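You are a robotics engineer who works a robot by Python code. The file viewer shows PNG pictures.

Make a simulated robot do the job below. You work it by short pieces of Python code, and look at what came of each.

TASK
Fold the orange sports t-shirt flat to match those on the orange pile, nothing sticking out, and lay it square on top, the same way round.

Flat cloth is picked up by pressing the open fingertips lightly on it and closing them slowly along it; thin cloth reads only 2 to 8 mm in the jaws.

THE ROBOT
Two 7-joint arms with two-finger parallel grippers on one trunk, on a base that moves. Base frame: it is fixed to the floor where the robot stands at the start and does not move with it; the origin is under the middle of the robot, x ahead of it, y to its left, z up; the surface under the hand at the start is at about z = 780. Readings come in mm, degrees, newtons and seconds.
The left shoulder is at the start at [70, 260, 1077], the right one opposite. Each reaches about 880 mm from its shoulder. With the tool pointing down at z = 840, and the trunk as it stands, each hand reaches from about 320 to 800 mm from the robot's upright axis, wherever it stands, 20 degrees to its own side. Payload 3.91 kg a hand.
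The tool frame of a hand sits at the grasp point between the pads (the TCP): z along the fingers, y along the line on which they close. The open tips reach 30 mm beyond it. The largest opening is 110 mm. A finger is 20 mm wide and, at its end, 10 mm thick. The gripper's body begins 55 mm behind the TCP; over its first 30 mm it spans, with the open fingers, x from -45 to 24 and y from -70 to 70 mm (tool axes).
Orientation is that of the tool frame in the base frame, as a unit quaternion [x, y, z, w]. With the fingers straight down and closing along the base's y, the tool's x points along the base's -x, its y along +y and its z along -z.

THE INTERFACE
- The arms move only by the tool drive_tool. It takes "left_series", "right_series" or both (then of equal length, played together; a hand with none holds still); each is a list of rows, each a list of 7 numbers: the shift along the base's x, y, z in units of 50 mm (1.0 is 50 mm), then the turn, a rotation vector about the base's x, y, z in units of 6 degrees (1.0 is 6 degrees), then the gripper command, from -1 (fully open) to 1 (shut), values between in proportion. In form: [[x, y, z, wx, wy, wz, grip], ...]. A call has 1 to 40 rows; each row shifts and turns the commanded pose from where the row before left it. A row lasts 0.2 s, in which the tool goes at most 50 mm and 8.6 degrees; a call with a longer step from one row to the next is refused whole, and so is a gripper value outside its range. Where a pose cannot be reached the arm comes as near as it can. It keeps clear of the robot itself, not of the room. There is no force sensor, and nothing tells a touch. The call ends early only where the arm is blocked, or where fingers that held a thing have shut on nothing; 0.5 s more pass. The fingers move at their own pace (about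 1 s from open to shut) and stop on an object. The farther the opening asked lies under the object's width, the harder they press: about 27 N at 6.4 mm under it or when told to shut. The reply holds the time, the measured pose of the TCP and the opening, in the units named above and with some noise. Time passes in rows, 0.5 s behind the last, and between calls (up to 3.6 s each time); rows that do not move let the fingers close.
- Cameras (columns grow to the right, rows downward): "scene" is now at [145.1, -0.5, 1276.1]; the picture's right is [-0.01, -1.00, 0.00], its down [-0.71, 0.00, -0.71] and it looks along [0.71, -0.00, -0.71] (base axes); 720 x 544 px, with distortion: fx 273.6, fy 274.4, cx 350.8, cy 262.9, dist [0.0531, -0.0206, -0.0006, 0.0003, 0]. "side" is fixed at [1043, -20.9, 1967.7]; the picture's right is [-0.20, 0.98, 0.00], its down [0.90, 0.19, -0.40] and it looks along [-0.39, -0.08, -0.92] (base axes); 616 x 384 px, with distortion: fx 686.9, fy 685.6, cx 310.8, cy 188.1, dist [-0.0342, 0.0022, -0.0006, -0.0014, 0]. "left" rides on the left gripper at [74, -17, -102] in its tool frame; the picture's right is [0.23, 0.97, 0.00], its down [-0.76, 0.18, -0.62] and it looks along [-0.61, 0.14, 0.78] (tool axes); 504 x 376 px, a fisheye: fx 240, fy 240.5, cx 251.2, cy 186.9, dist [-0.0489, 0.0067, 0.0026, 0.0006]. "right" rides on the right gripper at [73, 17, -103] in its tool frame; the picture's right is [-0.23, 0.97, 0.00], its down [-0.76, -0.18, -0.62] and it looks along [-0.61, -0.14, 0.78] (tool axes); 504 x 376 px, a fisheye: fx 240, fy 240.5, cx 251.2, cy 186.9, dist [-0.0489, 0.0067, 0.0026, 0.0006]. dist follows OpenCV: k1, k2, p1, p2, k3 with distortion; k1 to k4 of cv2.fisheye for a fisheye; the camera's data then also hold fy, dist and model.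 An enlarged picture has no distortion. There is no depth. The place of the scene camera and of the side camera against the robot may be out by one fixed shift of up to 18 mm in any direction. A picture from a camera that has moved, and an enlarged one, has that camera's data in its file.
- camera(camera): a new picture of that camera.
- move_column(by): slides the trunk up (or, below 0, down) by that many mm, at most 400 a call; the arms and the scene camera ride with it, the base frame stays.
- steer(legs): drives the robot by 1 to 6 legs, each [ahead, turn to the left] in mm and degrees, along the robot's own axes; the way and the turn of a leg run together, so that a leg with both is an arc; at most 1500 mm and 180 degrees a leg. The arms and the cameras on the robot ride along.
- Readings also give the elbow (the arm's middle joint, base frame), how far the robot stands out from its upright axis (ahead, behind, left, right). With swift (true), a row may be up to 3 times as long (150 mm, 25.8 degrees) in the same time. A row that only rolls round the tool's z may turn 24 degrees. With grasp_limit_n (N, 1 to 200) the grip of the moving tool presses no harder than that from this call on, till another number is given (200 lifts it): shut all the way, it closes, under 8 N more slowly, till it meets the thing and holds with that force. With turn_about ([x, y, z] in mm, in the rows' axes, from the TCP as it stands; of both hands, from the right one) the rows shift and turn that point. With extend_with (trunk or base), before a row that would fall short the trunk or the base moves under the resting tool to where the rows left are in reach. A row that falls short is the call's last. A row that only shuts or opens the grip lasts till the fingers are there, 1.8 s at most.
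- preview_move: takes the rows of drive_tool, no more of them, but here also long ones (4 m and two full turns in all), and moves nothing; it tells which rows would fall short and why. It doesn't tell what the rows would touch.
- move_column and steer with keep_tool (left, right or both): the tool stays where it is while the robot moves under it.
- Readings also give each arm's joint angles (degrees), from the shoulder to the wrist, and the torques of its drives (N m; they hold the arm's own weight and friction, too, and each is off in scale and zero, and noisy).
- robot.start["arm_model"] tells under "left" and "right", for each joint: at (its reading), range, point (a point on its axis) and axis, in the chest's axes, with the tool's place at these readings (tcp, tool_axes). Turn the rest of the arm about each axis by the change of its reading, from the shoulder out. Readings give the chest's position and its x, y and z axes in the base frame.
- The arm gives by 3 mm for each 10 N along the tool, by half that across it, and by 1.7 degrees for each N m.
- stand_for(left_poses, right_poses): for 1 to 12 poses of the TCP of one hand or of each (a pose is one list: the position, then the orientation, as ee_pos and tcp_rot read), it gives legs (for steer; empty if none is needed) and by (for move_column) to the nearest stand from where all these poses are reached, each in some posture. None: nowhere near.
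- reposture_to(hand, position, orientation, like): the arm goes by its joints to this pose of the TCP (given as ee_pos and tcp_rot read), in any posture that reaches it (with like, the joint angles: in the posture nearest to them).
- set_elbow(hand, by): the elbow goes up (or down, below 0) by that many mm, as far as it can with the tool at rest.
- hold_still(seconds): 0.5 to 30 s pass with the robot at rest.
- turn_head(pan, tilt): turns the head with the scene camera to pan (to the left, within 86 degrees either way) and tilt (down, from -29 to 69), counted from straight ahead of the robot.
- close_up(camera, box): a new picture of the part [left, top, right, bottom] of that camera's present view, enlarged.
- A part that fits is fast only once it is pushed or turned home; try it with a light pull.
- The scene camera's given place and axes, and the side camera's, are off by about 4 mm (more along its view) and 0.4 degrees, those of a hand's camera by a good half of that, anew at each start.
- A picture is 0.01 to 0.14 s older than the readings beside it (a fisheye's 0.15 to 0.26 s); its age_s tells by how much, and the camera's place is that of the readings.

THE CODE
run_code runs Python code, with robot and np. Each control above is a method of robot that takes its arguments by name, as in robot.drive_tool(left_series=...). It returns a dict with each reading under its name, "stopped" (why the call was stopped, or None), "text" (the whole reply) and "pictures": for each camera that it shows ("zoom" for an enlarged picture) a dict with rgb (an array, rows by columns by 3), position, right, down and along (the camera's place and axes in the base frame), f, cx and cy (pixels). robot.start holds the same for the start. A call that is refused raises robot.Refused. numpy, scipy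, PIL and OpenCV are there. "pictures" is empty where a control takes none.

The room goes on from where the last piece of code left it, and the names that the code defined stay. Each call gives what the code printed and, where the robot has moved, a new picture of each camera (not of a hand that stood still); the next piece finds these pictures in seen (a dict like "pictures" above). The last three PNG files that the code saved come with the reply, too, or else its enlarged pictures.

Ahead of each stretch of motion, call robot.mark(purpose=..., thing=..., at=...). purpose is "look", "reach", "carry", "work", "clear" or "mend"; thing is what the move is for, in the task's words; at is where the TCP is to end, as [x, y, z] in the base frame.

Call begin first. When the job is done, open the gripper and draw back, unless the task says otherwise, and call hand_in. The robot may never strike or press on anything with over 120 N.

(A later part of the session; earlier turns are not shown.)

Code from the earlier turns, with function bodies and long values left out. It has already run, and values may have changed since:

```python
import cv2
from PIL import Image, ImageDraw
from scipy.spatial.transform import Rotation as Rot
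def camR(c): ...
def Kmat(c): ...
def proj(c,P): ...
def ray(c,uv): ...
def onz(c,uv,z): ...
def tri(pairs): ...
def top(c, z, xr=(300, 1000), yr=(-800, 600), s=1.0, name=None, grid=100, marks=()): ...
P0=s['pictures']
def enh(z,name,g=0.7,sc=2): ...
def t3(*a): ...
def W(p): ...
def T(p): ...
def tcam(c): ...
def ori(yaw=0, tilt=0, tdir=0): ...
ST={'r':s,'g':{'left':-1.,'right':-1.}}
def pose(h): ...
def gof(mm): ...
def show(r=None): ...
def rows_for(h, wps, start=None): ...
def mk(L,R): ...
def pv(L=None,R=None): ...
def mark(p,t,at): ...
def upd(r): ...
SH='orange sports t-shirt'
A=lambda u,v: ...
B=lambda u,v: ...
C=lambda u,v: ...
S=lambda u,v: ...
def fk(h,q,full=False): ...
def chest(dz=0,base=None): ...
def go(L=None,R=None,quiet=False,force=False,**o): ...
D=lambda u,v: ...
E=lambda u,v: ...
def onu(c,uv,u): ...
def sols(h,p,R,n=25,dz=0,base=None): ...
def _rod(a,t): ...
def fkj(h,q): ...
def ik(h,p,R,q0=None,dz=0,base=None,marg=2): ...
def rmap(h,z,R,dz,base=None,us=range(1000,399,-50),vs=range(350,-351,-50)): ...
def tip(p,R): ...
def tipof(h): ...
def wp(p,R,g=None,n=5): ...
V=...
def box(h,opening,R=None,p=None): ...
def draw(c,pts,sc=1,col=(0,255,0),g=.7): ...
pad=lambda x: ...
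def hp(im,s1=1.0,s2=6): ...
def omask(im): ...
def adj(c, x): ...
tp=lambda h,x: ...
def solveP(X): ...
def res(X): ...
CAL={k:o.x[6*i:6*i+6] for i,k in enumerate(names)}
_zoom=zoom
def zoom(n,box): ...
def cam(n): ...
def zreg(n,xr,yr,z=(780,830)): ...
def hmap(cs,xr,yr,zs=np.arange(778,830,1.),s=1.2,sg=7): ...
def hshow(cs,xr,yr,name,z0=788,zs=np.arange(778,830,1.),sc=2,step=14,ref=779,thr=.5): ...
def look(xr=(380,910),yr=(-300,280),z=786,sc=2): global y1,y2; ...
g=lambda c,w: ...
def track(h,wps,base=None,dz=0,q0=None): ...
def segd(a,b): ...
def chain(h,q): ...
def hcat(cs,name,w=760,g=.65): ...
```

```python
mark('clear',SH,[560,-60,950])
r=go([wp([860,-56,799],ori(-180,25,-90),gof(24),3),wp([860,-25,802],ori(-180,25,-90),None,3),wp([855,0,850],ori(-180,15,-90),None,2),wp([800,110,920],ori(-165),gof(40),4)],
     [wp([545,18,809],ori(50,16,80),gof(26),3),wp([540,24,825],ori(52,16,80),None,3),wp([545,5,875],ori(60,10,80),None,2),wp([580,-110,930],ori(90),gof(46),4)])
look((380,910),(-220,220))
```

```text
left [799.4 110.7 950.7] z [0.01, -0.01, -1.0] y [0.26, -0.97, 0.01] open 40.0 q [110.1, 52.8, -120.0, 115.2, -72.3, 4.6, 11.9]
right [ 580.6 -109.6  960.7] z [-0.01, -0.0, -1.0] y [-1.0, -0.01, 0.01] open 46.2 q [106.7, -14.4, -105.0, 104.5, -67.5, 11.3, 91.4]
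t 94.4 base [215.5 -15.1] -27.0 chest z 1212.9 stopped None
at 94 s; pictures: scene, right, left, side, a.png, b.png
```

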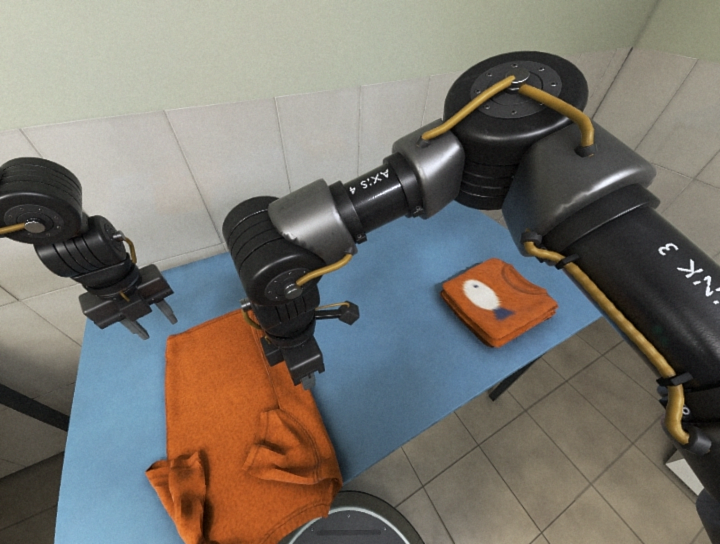

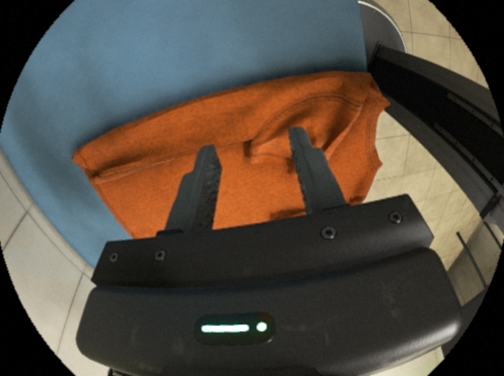

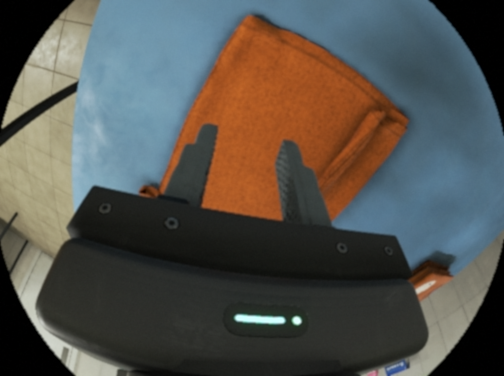

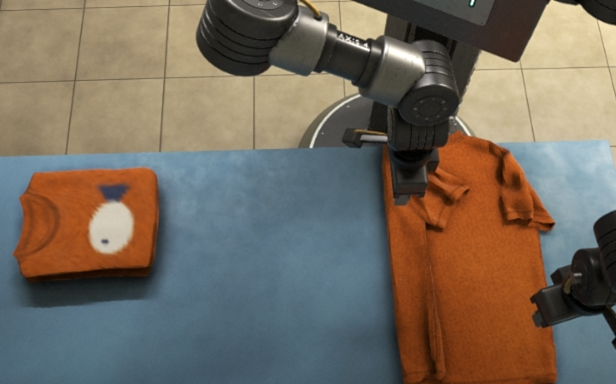

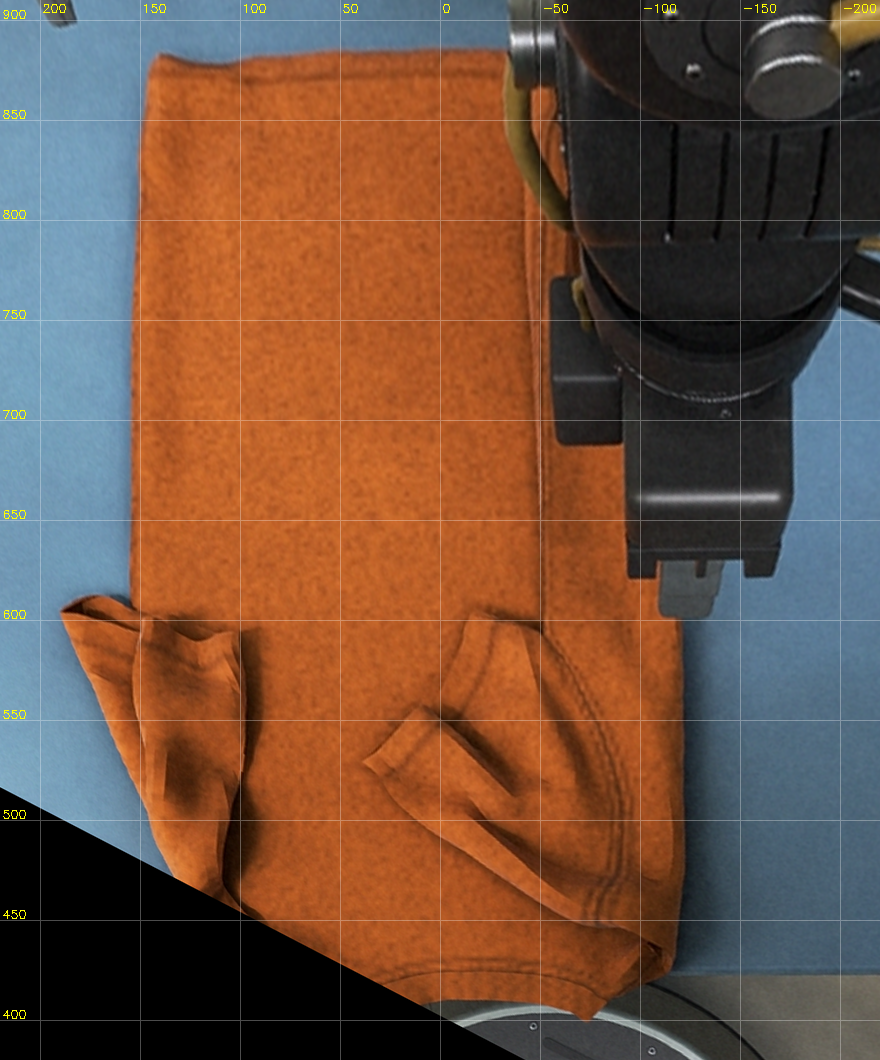

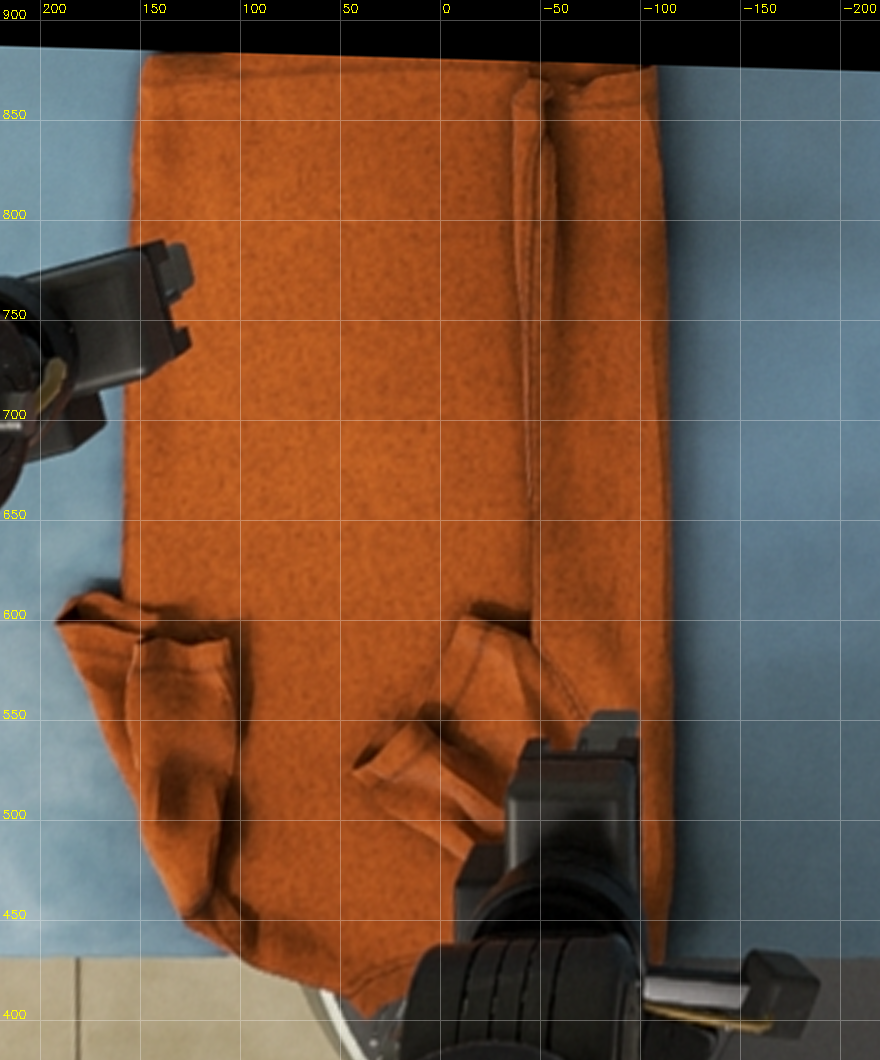

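```python
hl=zreg('left',(720,900),(-130,0),(779,800));hr=zreg('right',(400,900),(-130,40),(779,800));hr2=zreg('right',(720,900),(-130,0),(779,800));sd=zreg('side',(720,900),(-130,0))
hcat([hl,hr2],'b.png')
hshow([sd,hl,hr2],(720,900),(-130,10),'t1.png',792,sc=5,step=5)
hr3=zreg('right',(400,620),(-130,40),(779,800));sc3=zreg('scene',(400,620),(-130,60))
hshow([sc3,hr3,zreg('side',(400,620),(-130,60))],(400,625),(-130,60),'t2.png',795,sc=4,step=7)
Image.fromarray(np.hstack([np.array(Image.open('t1.png')),np.array(Image.open('t2.png'))])).save('a.png')
import os;os.remove('t1.png');os.remove('t2.png')
```

```text
at 94 s; pictures: b.png, a.png
```

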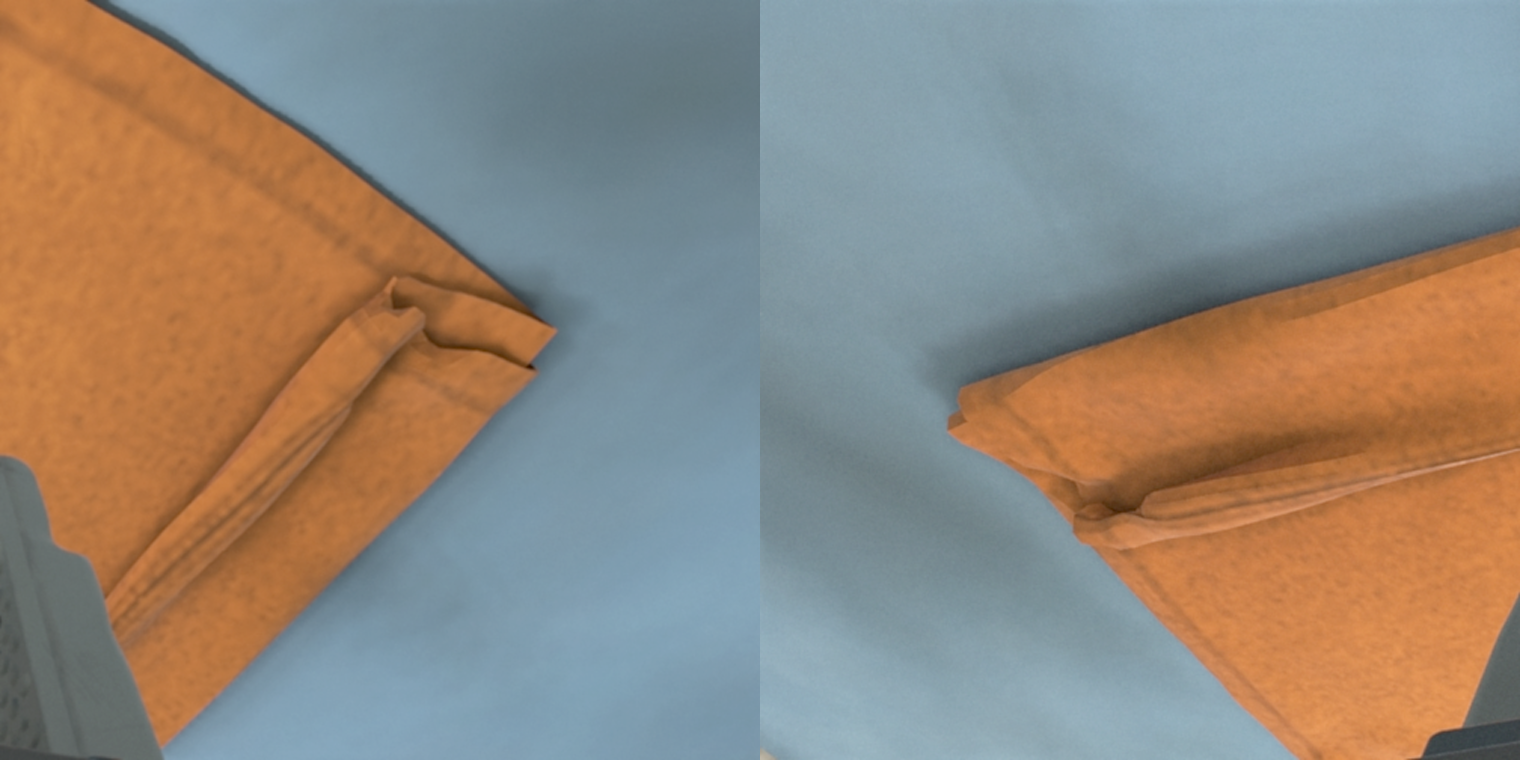

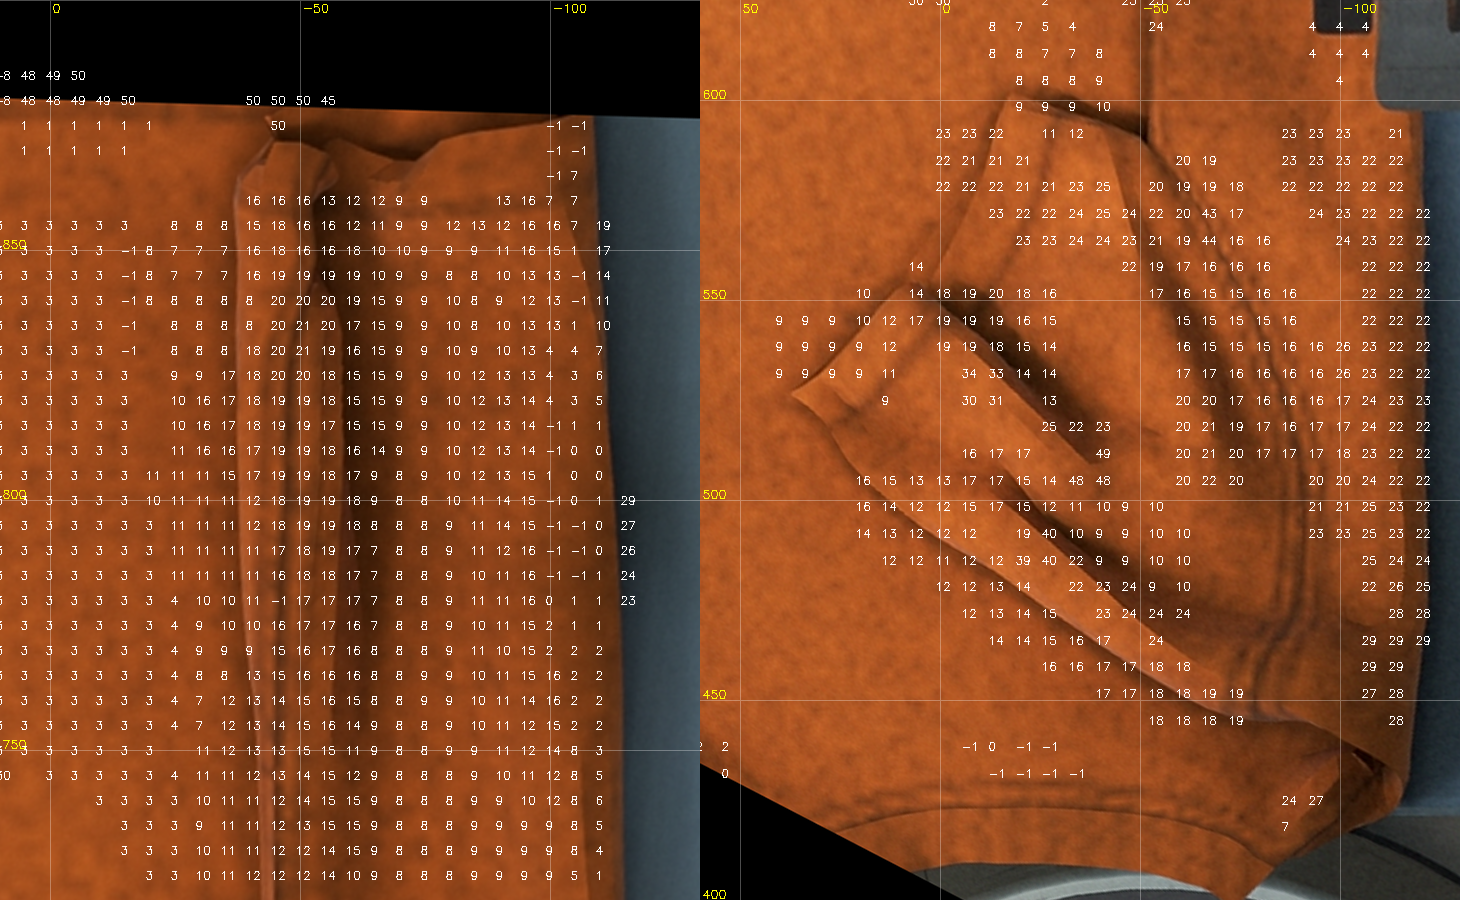

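```python
mark('work',SH,[520,-105,818])
r=go(None,[wp([520,-106,825],ori(90),gof(80),4),wp([520,-106,787],ori(90),None,3),(None,None,None,3),wp([520,-106,825],ori(90),None,2),wp([580,-110,930],ori(90),gof(46),3)])
hr3=zreg('right',(400,620),(-130,40),(779,800));sc3=zreg('scene',(400,620),(-130,60))
hshow([sc3,hr3,zreg('side',(400,620),(-130,60))],(400,625),(-130,60),'a.png',795,sc=4,step=7);
```

```text
left [800.  110.4 950.5] z [0.01, -0.0, -1.0] y [0.26, -0.97, 0.01] open 40.0 q [110.2, 52.8, -120.0, 115.1, -72.4, 4.8, 11.8]
right [ 579.9 -109.7  959.4] z [0.01, 0.0, -1.0] y [-1.0, 0.01, -0.01] open 46.2 q [106.4, -14.2, -104.7, 105.4, -67.7, 10.0, 92.9]
t 98.2 base [215.5 -15.1] -27.0 chest z 1212.5 stopped None
at 98 s; pictures: scene, side, a.png
```

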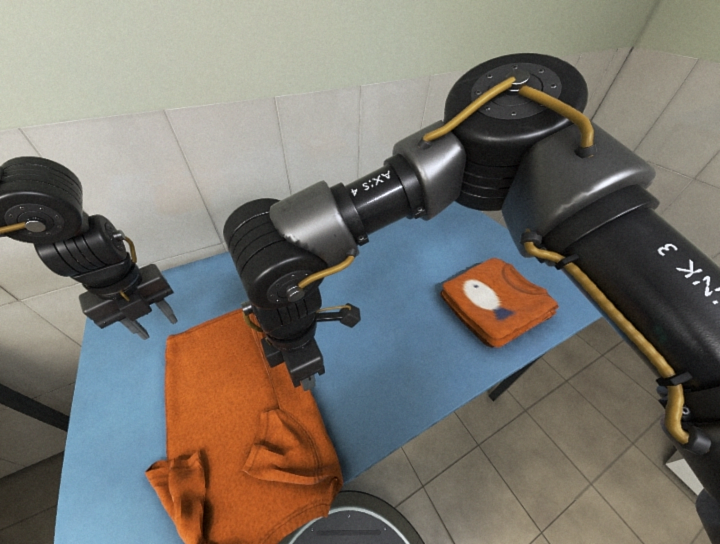

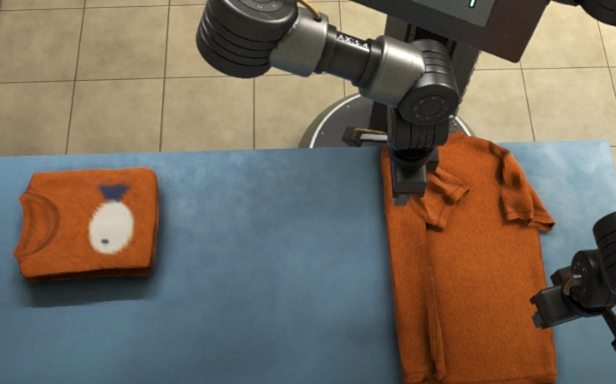

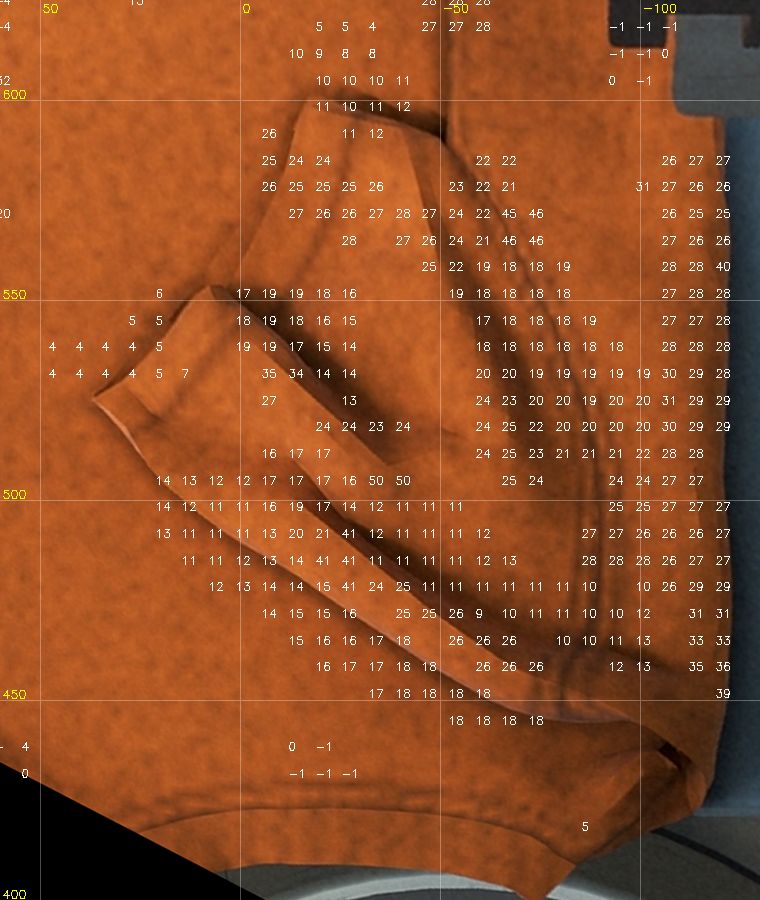

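```python
sd=zoom('side',[490,190,570,245]);sc=zoom('scene',[135,440,225,544]);
hcat([sd,sc],'a.png',w=800)
sl2=[zreg('side',(430,640),(70,210)),zreg('scene',(430,640),(70,210))]
hshow(sl2,(430,640),(70,210),'b.png',795,sc=4.5,step=6)
c1=adj(tcam(P0['scene']),CAL['scene'])
print(onz(c1,[[74,194],[0,300]],780),onz(c1,[[33,174]],860))
```

```text
[[1130.5  623.8  780. ]
 [ 692.1  598.8  780. ]] [[1120.   675.7  860. ]]
at 98 s; pictures: a.png, b.png
```

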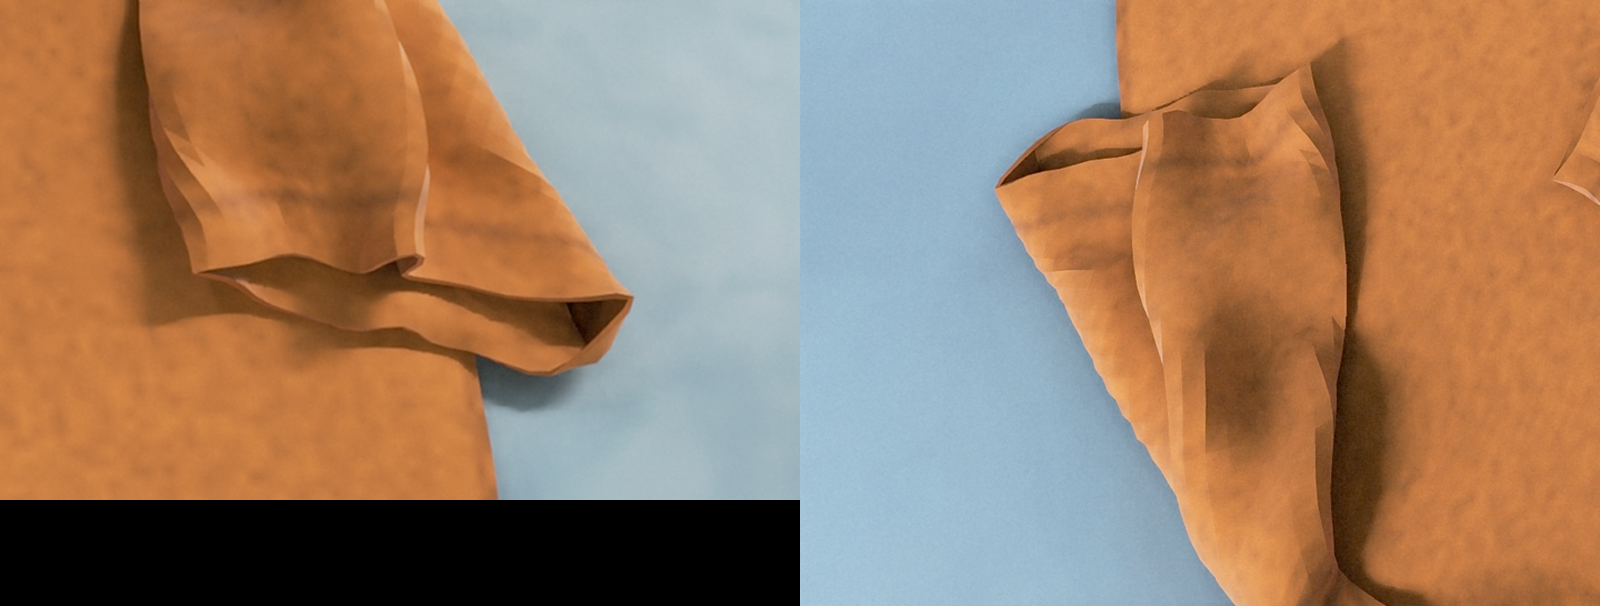

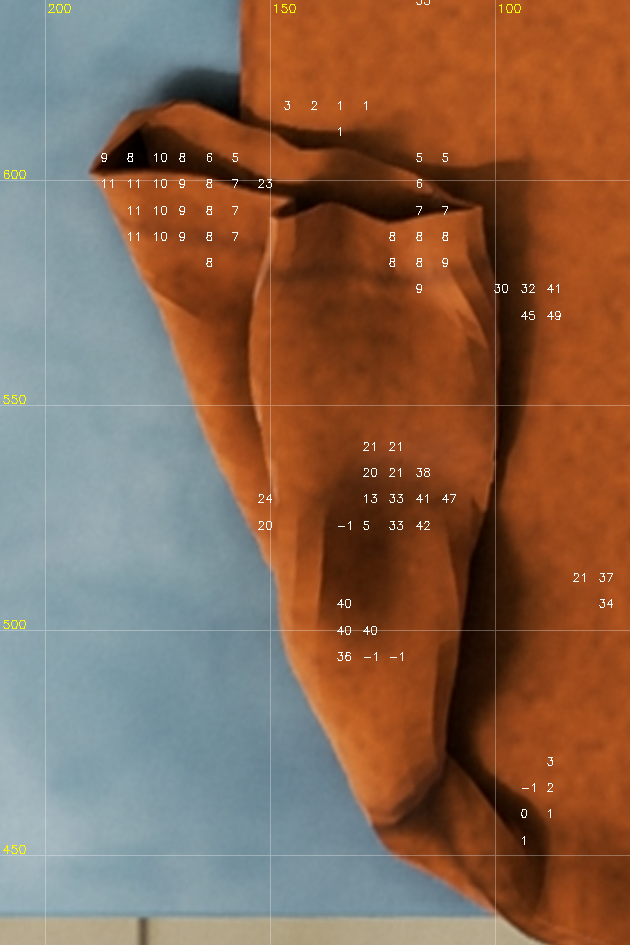

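```python
SHIFT=np.array([14.,-2.,-6.]);_R0=camR(V['scene'])
def fix(n,c):
    if n!='scene': return adj(c,CAL[n])
    x=CAL[n].copy();x[:3]-=_R0@SHIFT;d=adj(c,x);d['position']=d['position']+SHIFT;return d
def zoom(n,box): return fix(n,_zoom(n,box))
def cam(n): return fix(n,tcam(robot.camera(camera=n)['pictures'][n]))
xr,yr=(400,900),(-140,210)
Z,Q=hshow([zreg('scene',xr,yr),zreg('side',xr,yr),zreg('right',xr,(-140,60))],xr,yr,'a.png',790,sc=2.6,step=10)
```

```text
at 98 s; pictures: a.png
```

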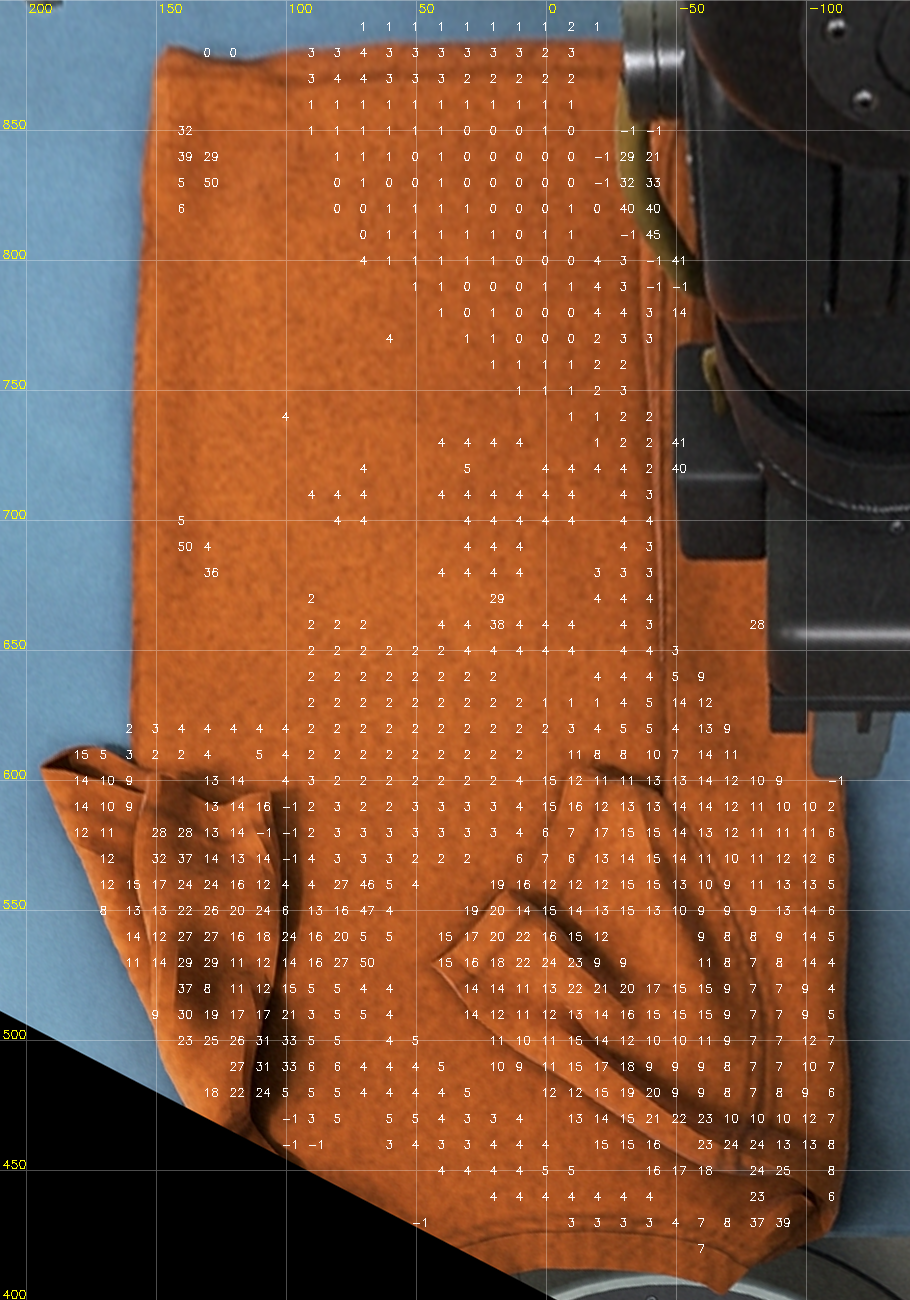

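```python
b=ST['r']['robot x, y, heading'];B0=T([b[0],b[1],0]);dth=54.5
pre=lambda p:B0+Rot.from_euler('z',-dth,degrees=True).apply(np.array(p,float)-B0)
mark('reach',SH,[575,113,900])
r=go([wp(pre([575,118,885]),ori(-10-dth),gof(36),11)],[wp(pre([858,138,900]),ori(180-dth),gof(38),11)])
upd(robot.steer(legs=[[0,dth]]))
```

```text
Traceback (most recent call last):
  File "code45", line 5, in <module>
    r=go([wp(pre([575,118,885]),ori(-10-dth),gof(36),11)],[wp(pre([858,138,900]),ori(180-dth),gof(38),11)])
  File "code10", line 31, in go
    return _go(L,R,quiet,**o)
  File "code6", line 43, in go
    kw,gs=mk(L,R); r=robot.drive_tool(**kw,**o); ST['r']=r; ST['g'].update(gs)
                     ~~~~~~~~~~~~~~~~^^^^^^^^^^
Refused: row 1 steps farther than a row can; nothing moved
at 98 s; pictures: scene, side
```

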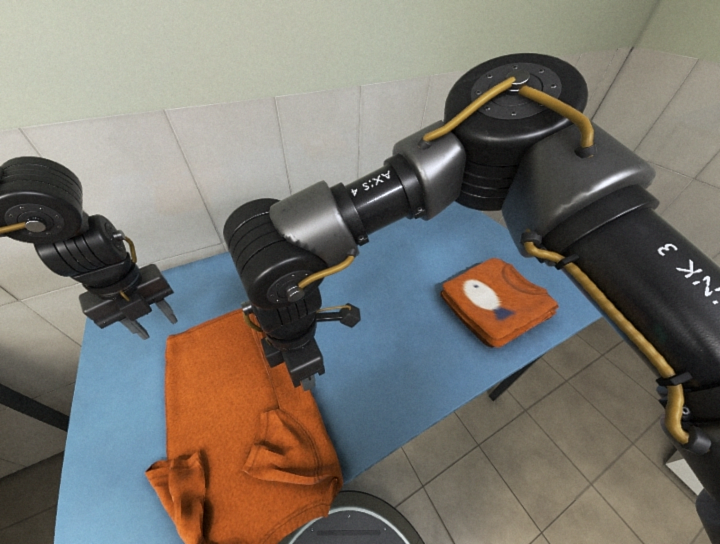

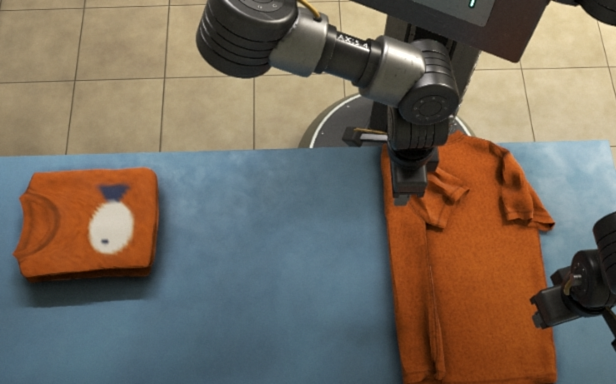

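```python
r=go([wp(pre([575,118,885]),ori(-10-dth),gof(36),13)],[wp(pre([858,138,900]),ori(180-dth),gof(38),13)])
upd(robot.steer(legs=[[0,dth]]))
```

```text
left [ 532.3 -230.7  915.4] z [-0.0, 0.0, -1.0] y [0.9, 0.43, -0.0] open 37.0 q [97.6, -9.6, -105.1, 105.7, -72.1, 2.9, 167.4]
right [ 713.4 -448.9  929.3] z [-0.01, -0.0, -1.0] y [-0.82, -0.58, 0.01] open 37.0 q [102.7, 7.3, -127.7, 65.6, -61.7, 25.8, -1.7]
t 101.9 base [215.5 -15.1] -27.0 chest z 1211.5 stopped None
left [578.7 107.9 914.8] z [-0.0, -0.0, -1.0] y [0.19, 0.98, -0.0] open 37.0 q [97.5, -9.6, -105.2, 105.7, -72.1, 2.8, 167.4]
right [862.  122.8 928.9] z [-0.0, -0.01, -1.0] y [-0.01, -1.0, 0.01] open 37.0 q [102.7, 7.5, -127.7, 65.9, -61.6, 25.7, -2.1]
t 104.8 base [216.  -15.1] 26.5 chest z 1211.5 stopped None
at 105 s; pictures: scene, right, left, side
```

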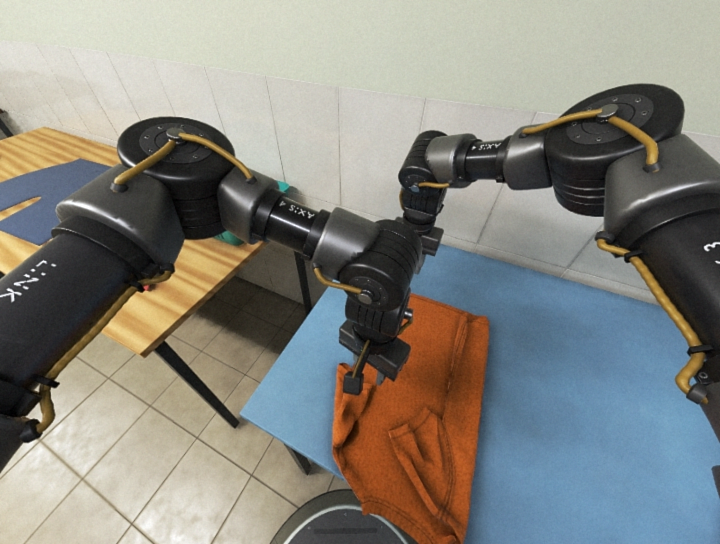

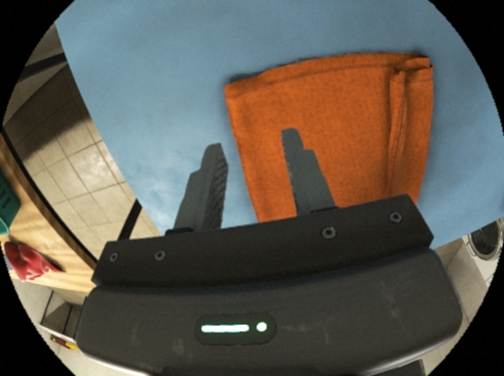

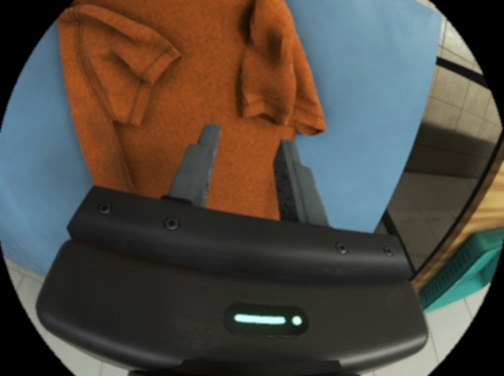

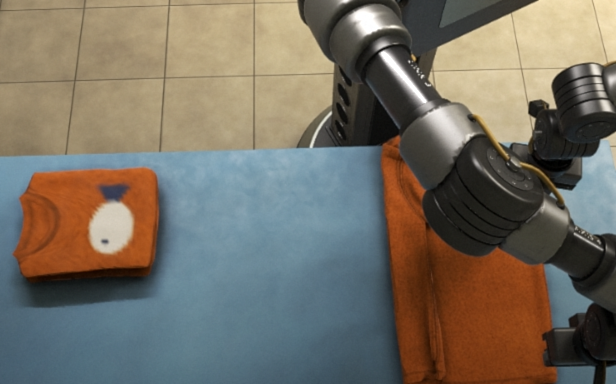

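```python
def tops(items,name):
    ims=[]
    for c,z,xr,yr,sc in items:
        top(c,z,xr,yr,sc,'/tmp/t.png',50);ims.append(np.array(Image.open('/tmp/t.png')))
    H=max(i.shape[0] for i in ims);Image.fromarray(np.hstack([np.pad(i,((0,H-i.shape[0]),(0,4),(0,0))) for i in ims])).save(name)
tops([(zreg('left',(500,630),(60,200),(779,810)),793,(500,630),(60,200),5),(zreg('right',(780,910),(60,200),(779,800)),786,(780,910),(60,200),5)],'a.png')
top(zreg('scene',(380,910),(-140,210)),788,(380,910),(-140,210),2,'b.png',50);
```

```text
at 105 s; pictures: t.png, a.png, b.png
```

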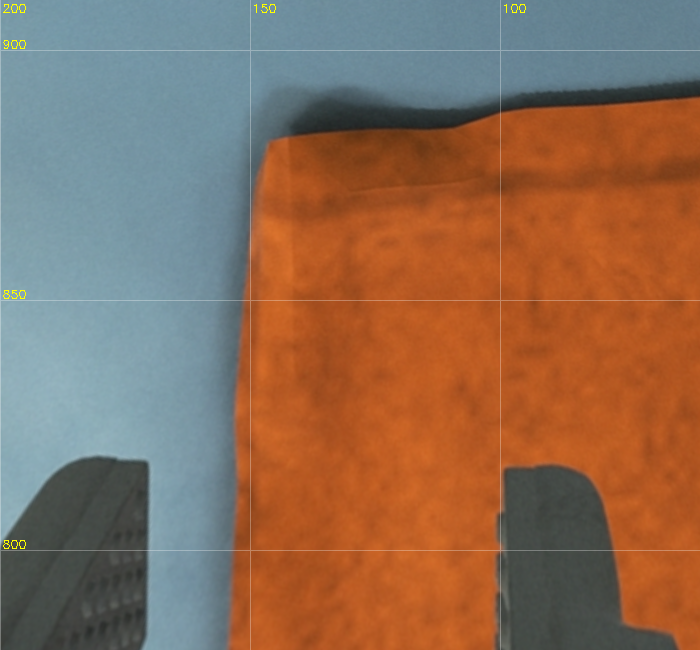

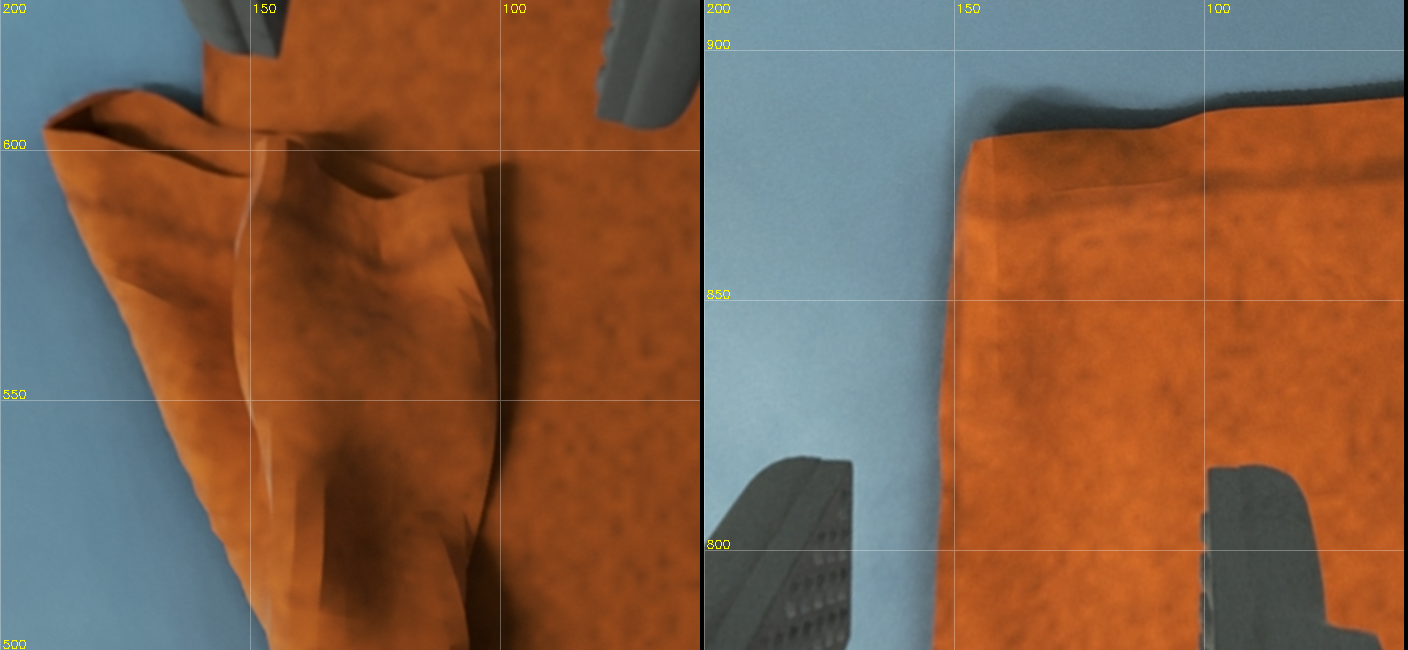

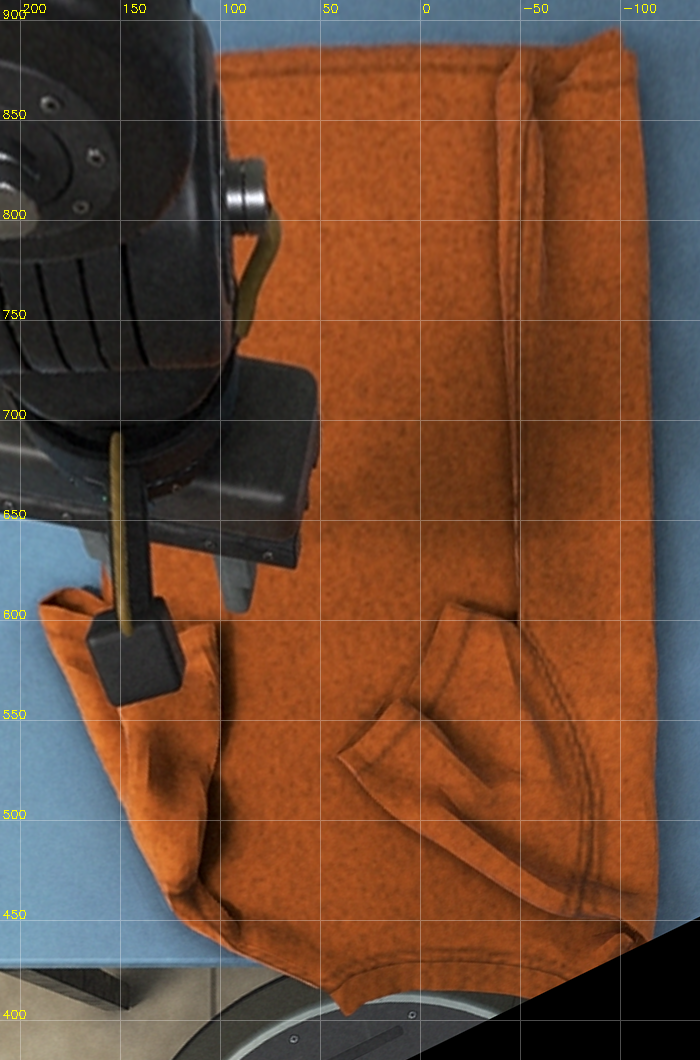

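```python
mark('reach',SH,[578,112,818])
r=go([wp([578,112,812],ori(-9),gof(34),3),wp([578,112,787.5],ori(-9),None,3),(None,None,None,1),(None,None,1,7),(None,None,1,1)],
     [wp([864,137,803],ori(180),gof(36),3),wp([864,137,781.5],ori(180),None,3),(None,None,None,1),wp([864,129,781.5],ori(180),1,7),(None,None,1,1)])
mark('work',SH,[560,100,900])
r=go([wp([562,105,860],ori(-16),None,4)],[wp([864,115,815],ori(180),None,4)])
```

```text
left [577.4 112.2 817.7] z [0.01, 0.0, -1.0] y [0.16, 0.99, 0.0] open 3.1 q [86.4, -10.9, -113.7, 98.3, -67.8, -7.0, 162.9]
right [863.9 129.8 812.5] z [0.0, -0.0, -1.0] y [-0.0, -1.0, 0.0] open 2.8 q [88.2, 3.9, -127.2, 52.3, -57.9, 20.1, -8.6]
t 108.3 base [216.  -15.1] 26.5 chest z 1211.1 stopped None
left [561.9 105.2 889.8] z [-0.01, -0.0, -1.0] y [0.27, 0.96, -0.01] open 3.1 q [94.5, -10.1, -107.3, 107.6, -71.1, -0.8, 164.6]
right [864.1 115.1 844.2] z [0.0, -0.0, -1.0] y [-0.0, -1.0, 0.0] open 2.8 q [92.1, 8.0, -125.0, 60.0, -60.0, 18.2, -7.1]
t 109.6 base [216.  -15.1] 26.5 chest z 1212.2 stopped None
at 110 s; pictures: scene, right, left, side
```

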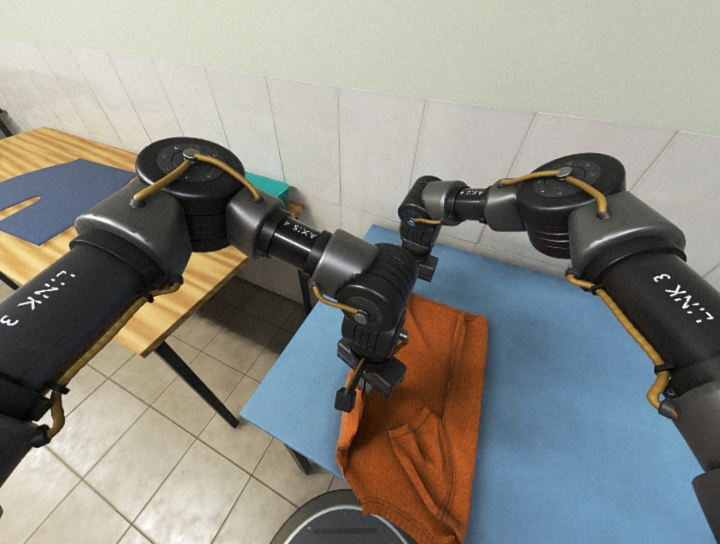

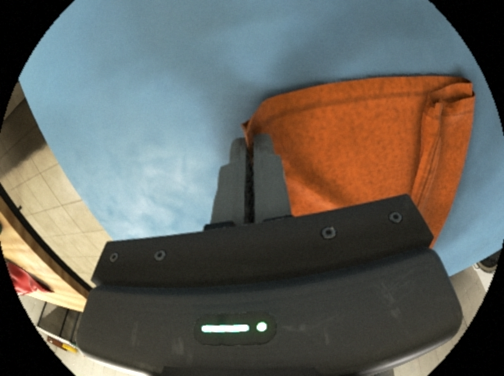

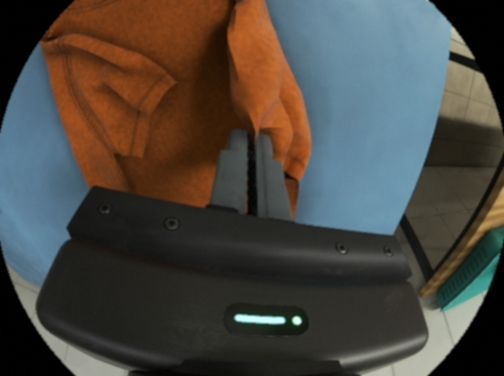

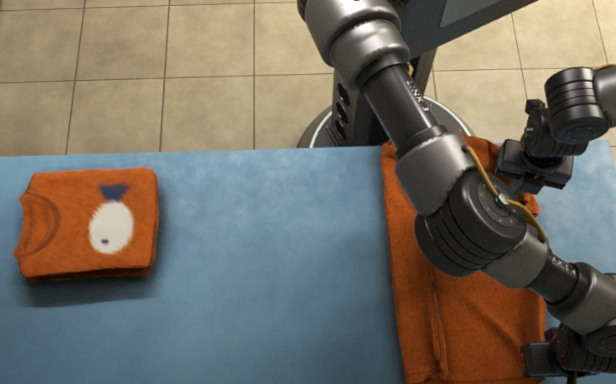

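```python
mark('work',SH,[537,-50,845])
r=go([wp([542,72,915],ori(-28,3,-90),None,3),wp([538,15,902],ori(-40,8,-90),None,3),wp([537,-35,860],ori(-48,14,-85),None,3),wp([537,-56,814],ori(-50,19,-80),None,3)],
     [wp([864,96,835],ori(180,3,90),None,3),wp([864,75,833],ori(180,10,90),None,3),wp([864,56,818],ori(180,20,90),None,3),wp([864,46,798],ori(180,25,90),None,3)])
look((380,910),(-160,160))
```

```text
left [535.9 -45.8 842.1] z [0.06, -0.32, -0.95] y [0.77, 0.61, -0.16] open 3.1 q [84.5, -20.1, -110.8, 102.6, -53.8, -13.6, 132.0]
right [864.3  32.7 824.8] z [-0.0, 0.42, -0.91] y [0.0, -0.91, -0.42] open 2.5 q [86.6, 38.1, -116.4, 85.3, -37.2, 6.5, -14.9]
t 113.2 base [216.  -15.1] 26.5 chest z 1211.5 stopped None
at 113 s; pictures: scene, right, left, side, a.png, b.png
```

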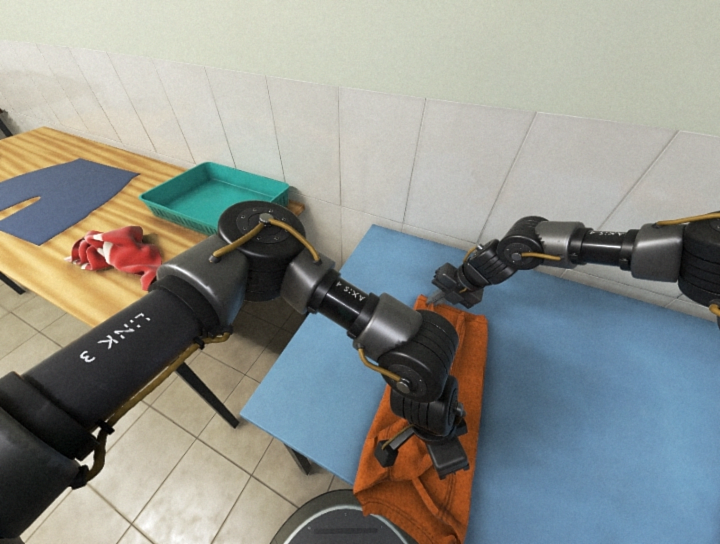

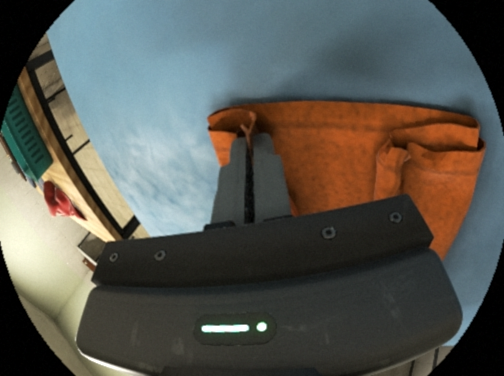

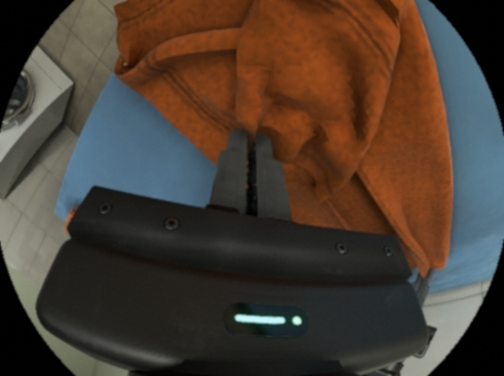

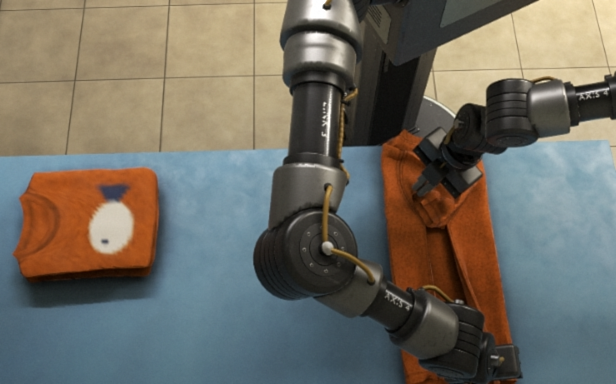

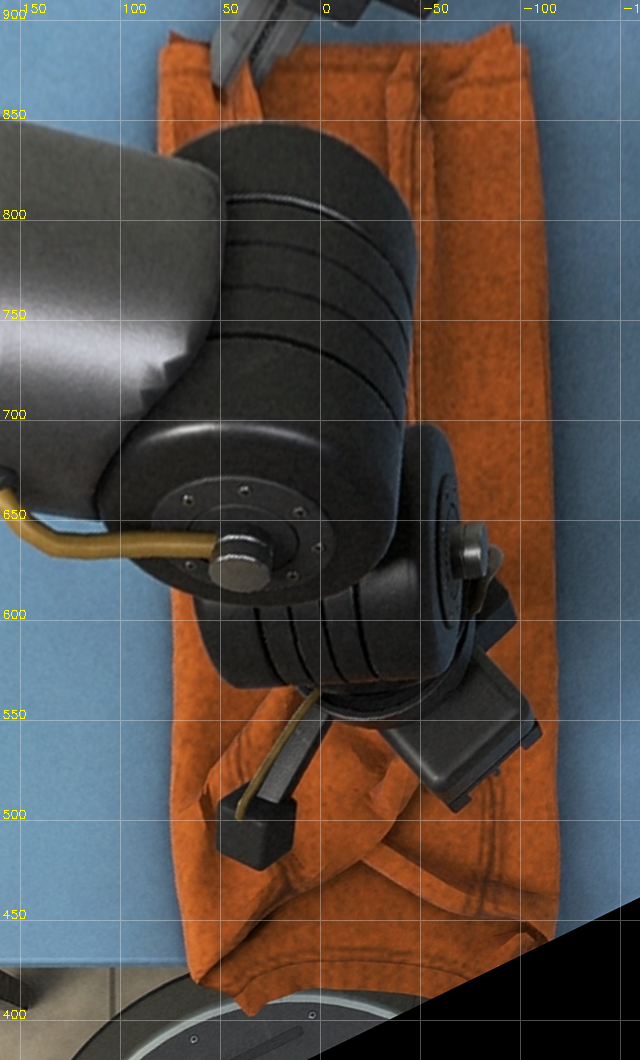

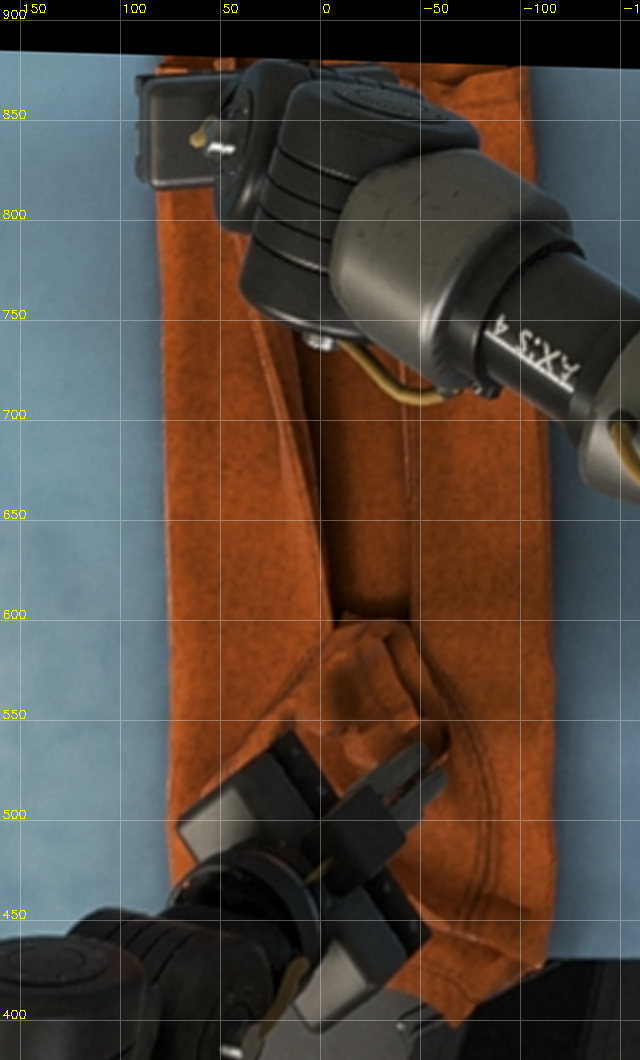

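```python
mark('clear',SH,[850,-40,880])
r=go([wp([537,-58,814],ori(-50,19,-80),gof(26),3),wp([533,-64,828],ori(-50,19,-80),None,3),wp([535,-50,870],ori(-55,12,-80),None,2),wp([560,60,920],ori(-70),gof(40),4)],
     [wp([864,44,792],ori(180,10,90),gof(18),3),wp([864,36,790],ori(180,0,90),None,2),wp([864,5,790],ori(180,0,90),None,4),wp([860,-10,850],ori(180),None,3)])
hcat([zreg('right',(760,910),(-120,100),(779,800)),zreg('scene',(400,640),(-130,100))],'c.png')
xr,yr=(390,910),(-140,110)
Z,Q=hshow([zreg('scene',xr,yr),zreg('side',xr,yr),zreg('right',(750,910),yr),zreg('left',(390,700),yr)],xr,yr,'a.png',795,sc=2.6,step=10)
```

```text
left [560.1  59.5 950.6] z [0.0, 0.0, -1.0] y [0.94, 0.34, 0.0] open 40.3 q [104.4, -16.3, -103.0, 107.6, -69.8, 8.0, 117.3]
right [859.5  -9.5 879.5] z [-0.01, 0.0, -1.0] y [-0.0, -1.0, -0.0] open 17.6 q [98.9, 28.6, -123.0, 85.5, -62.0, 10.2, -6.2]
t 116.8 base [216.  -15.1] 26.5 chest z 1211.5 stopped None
at 117 s; pictures: scene, right, left, side, c.png, a.png
```

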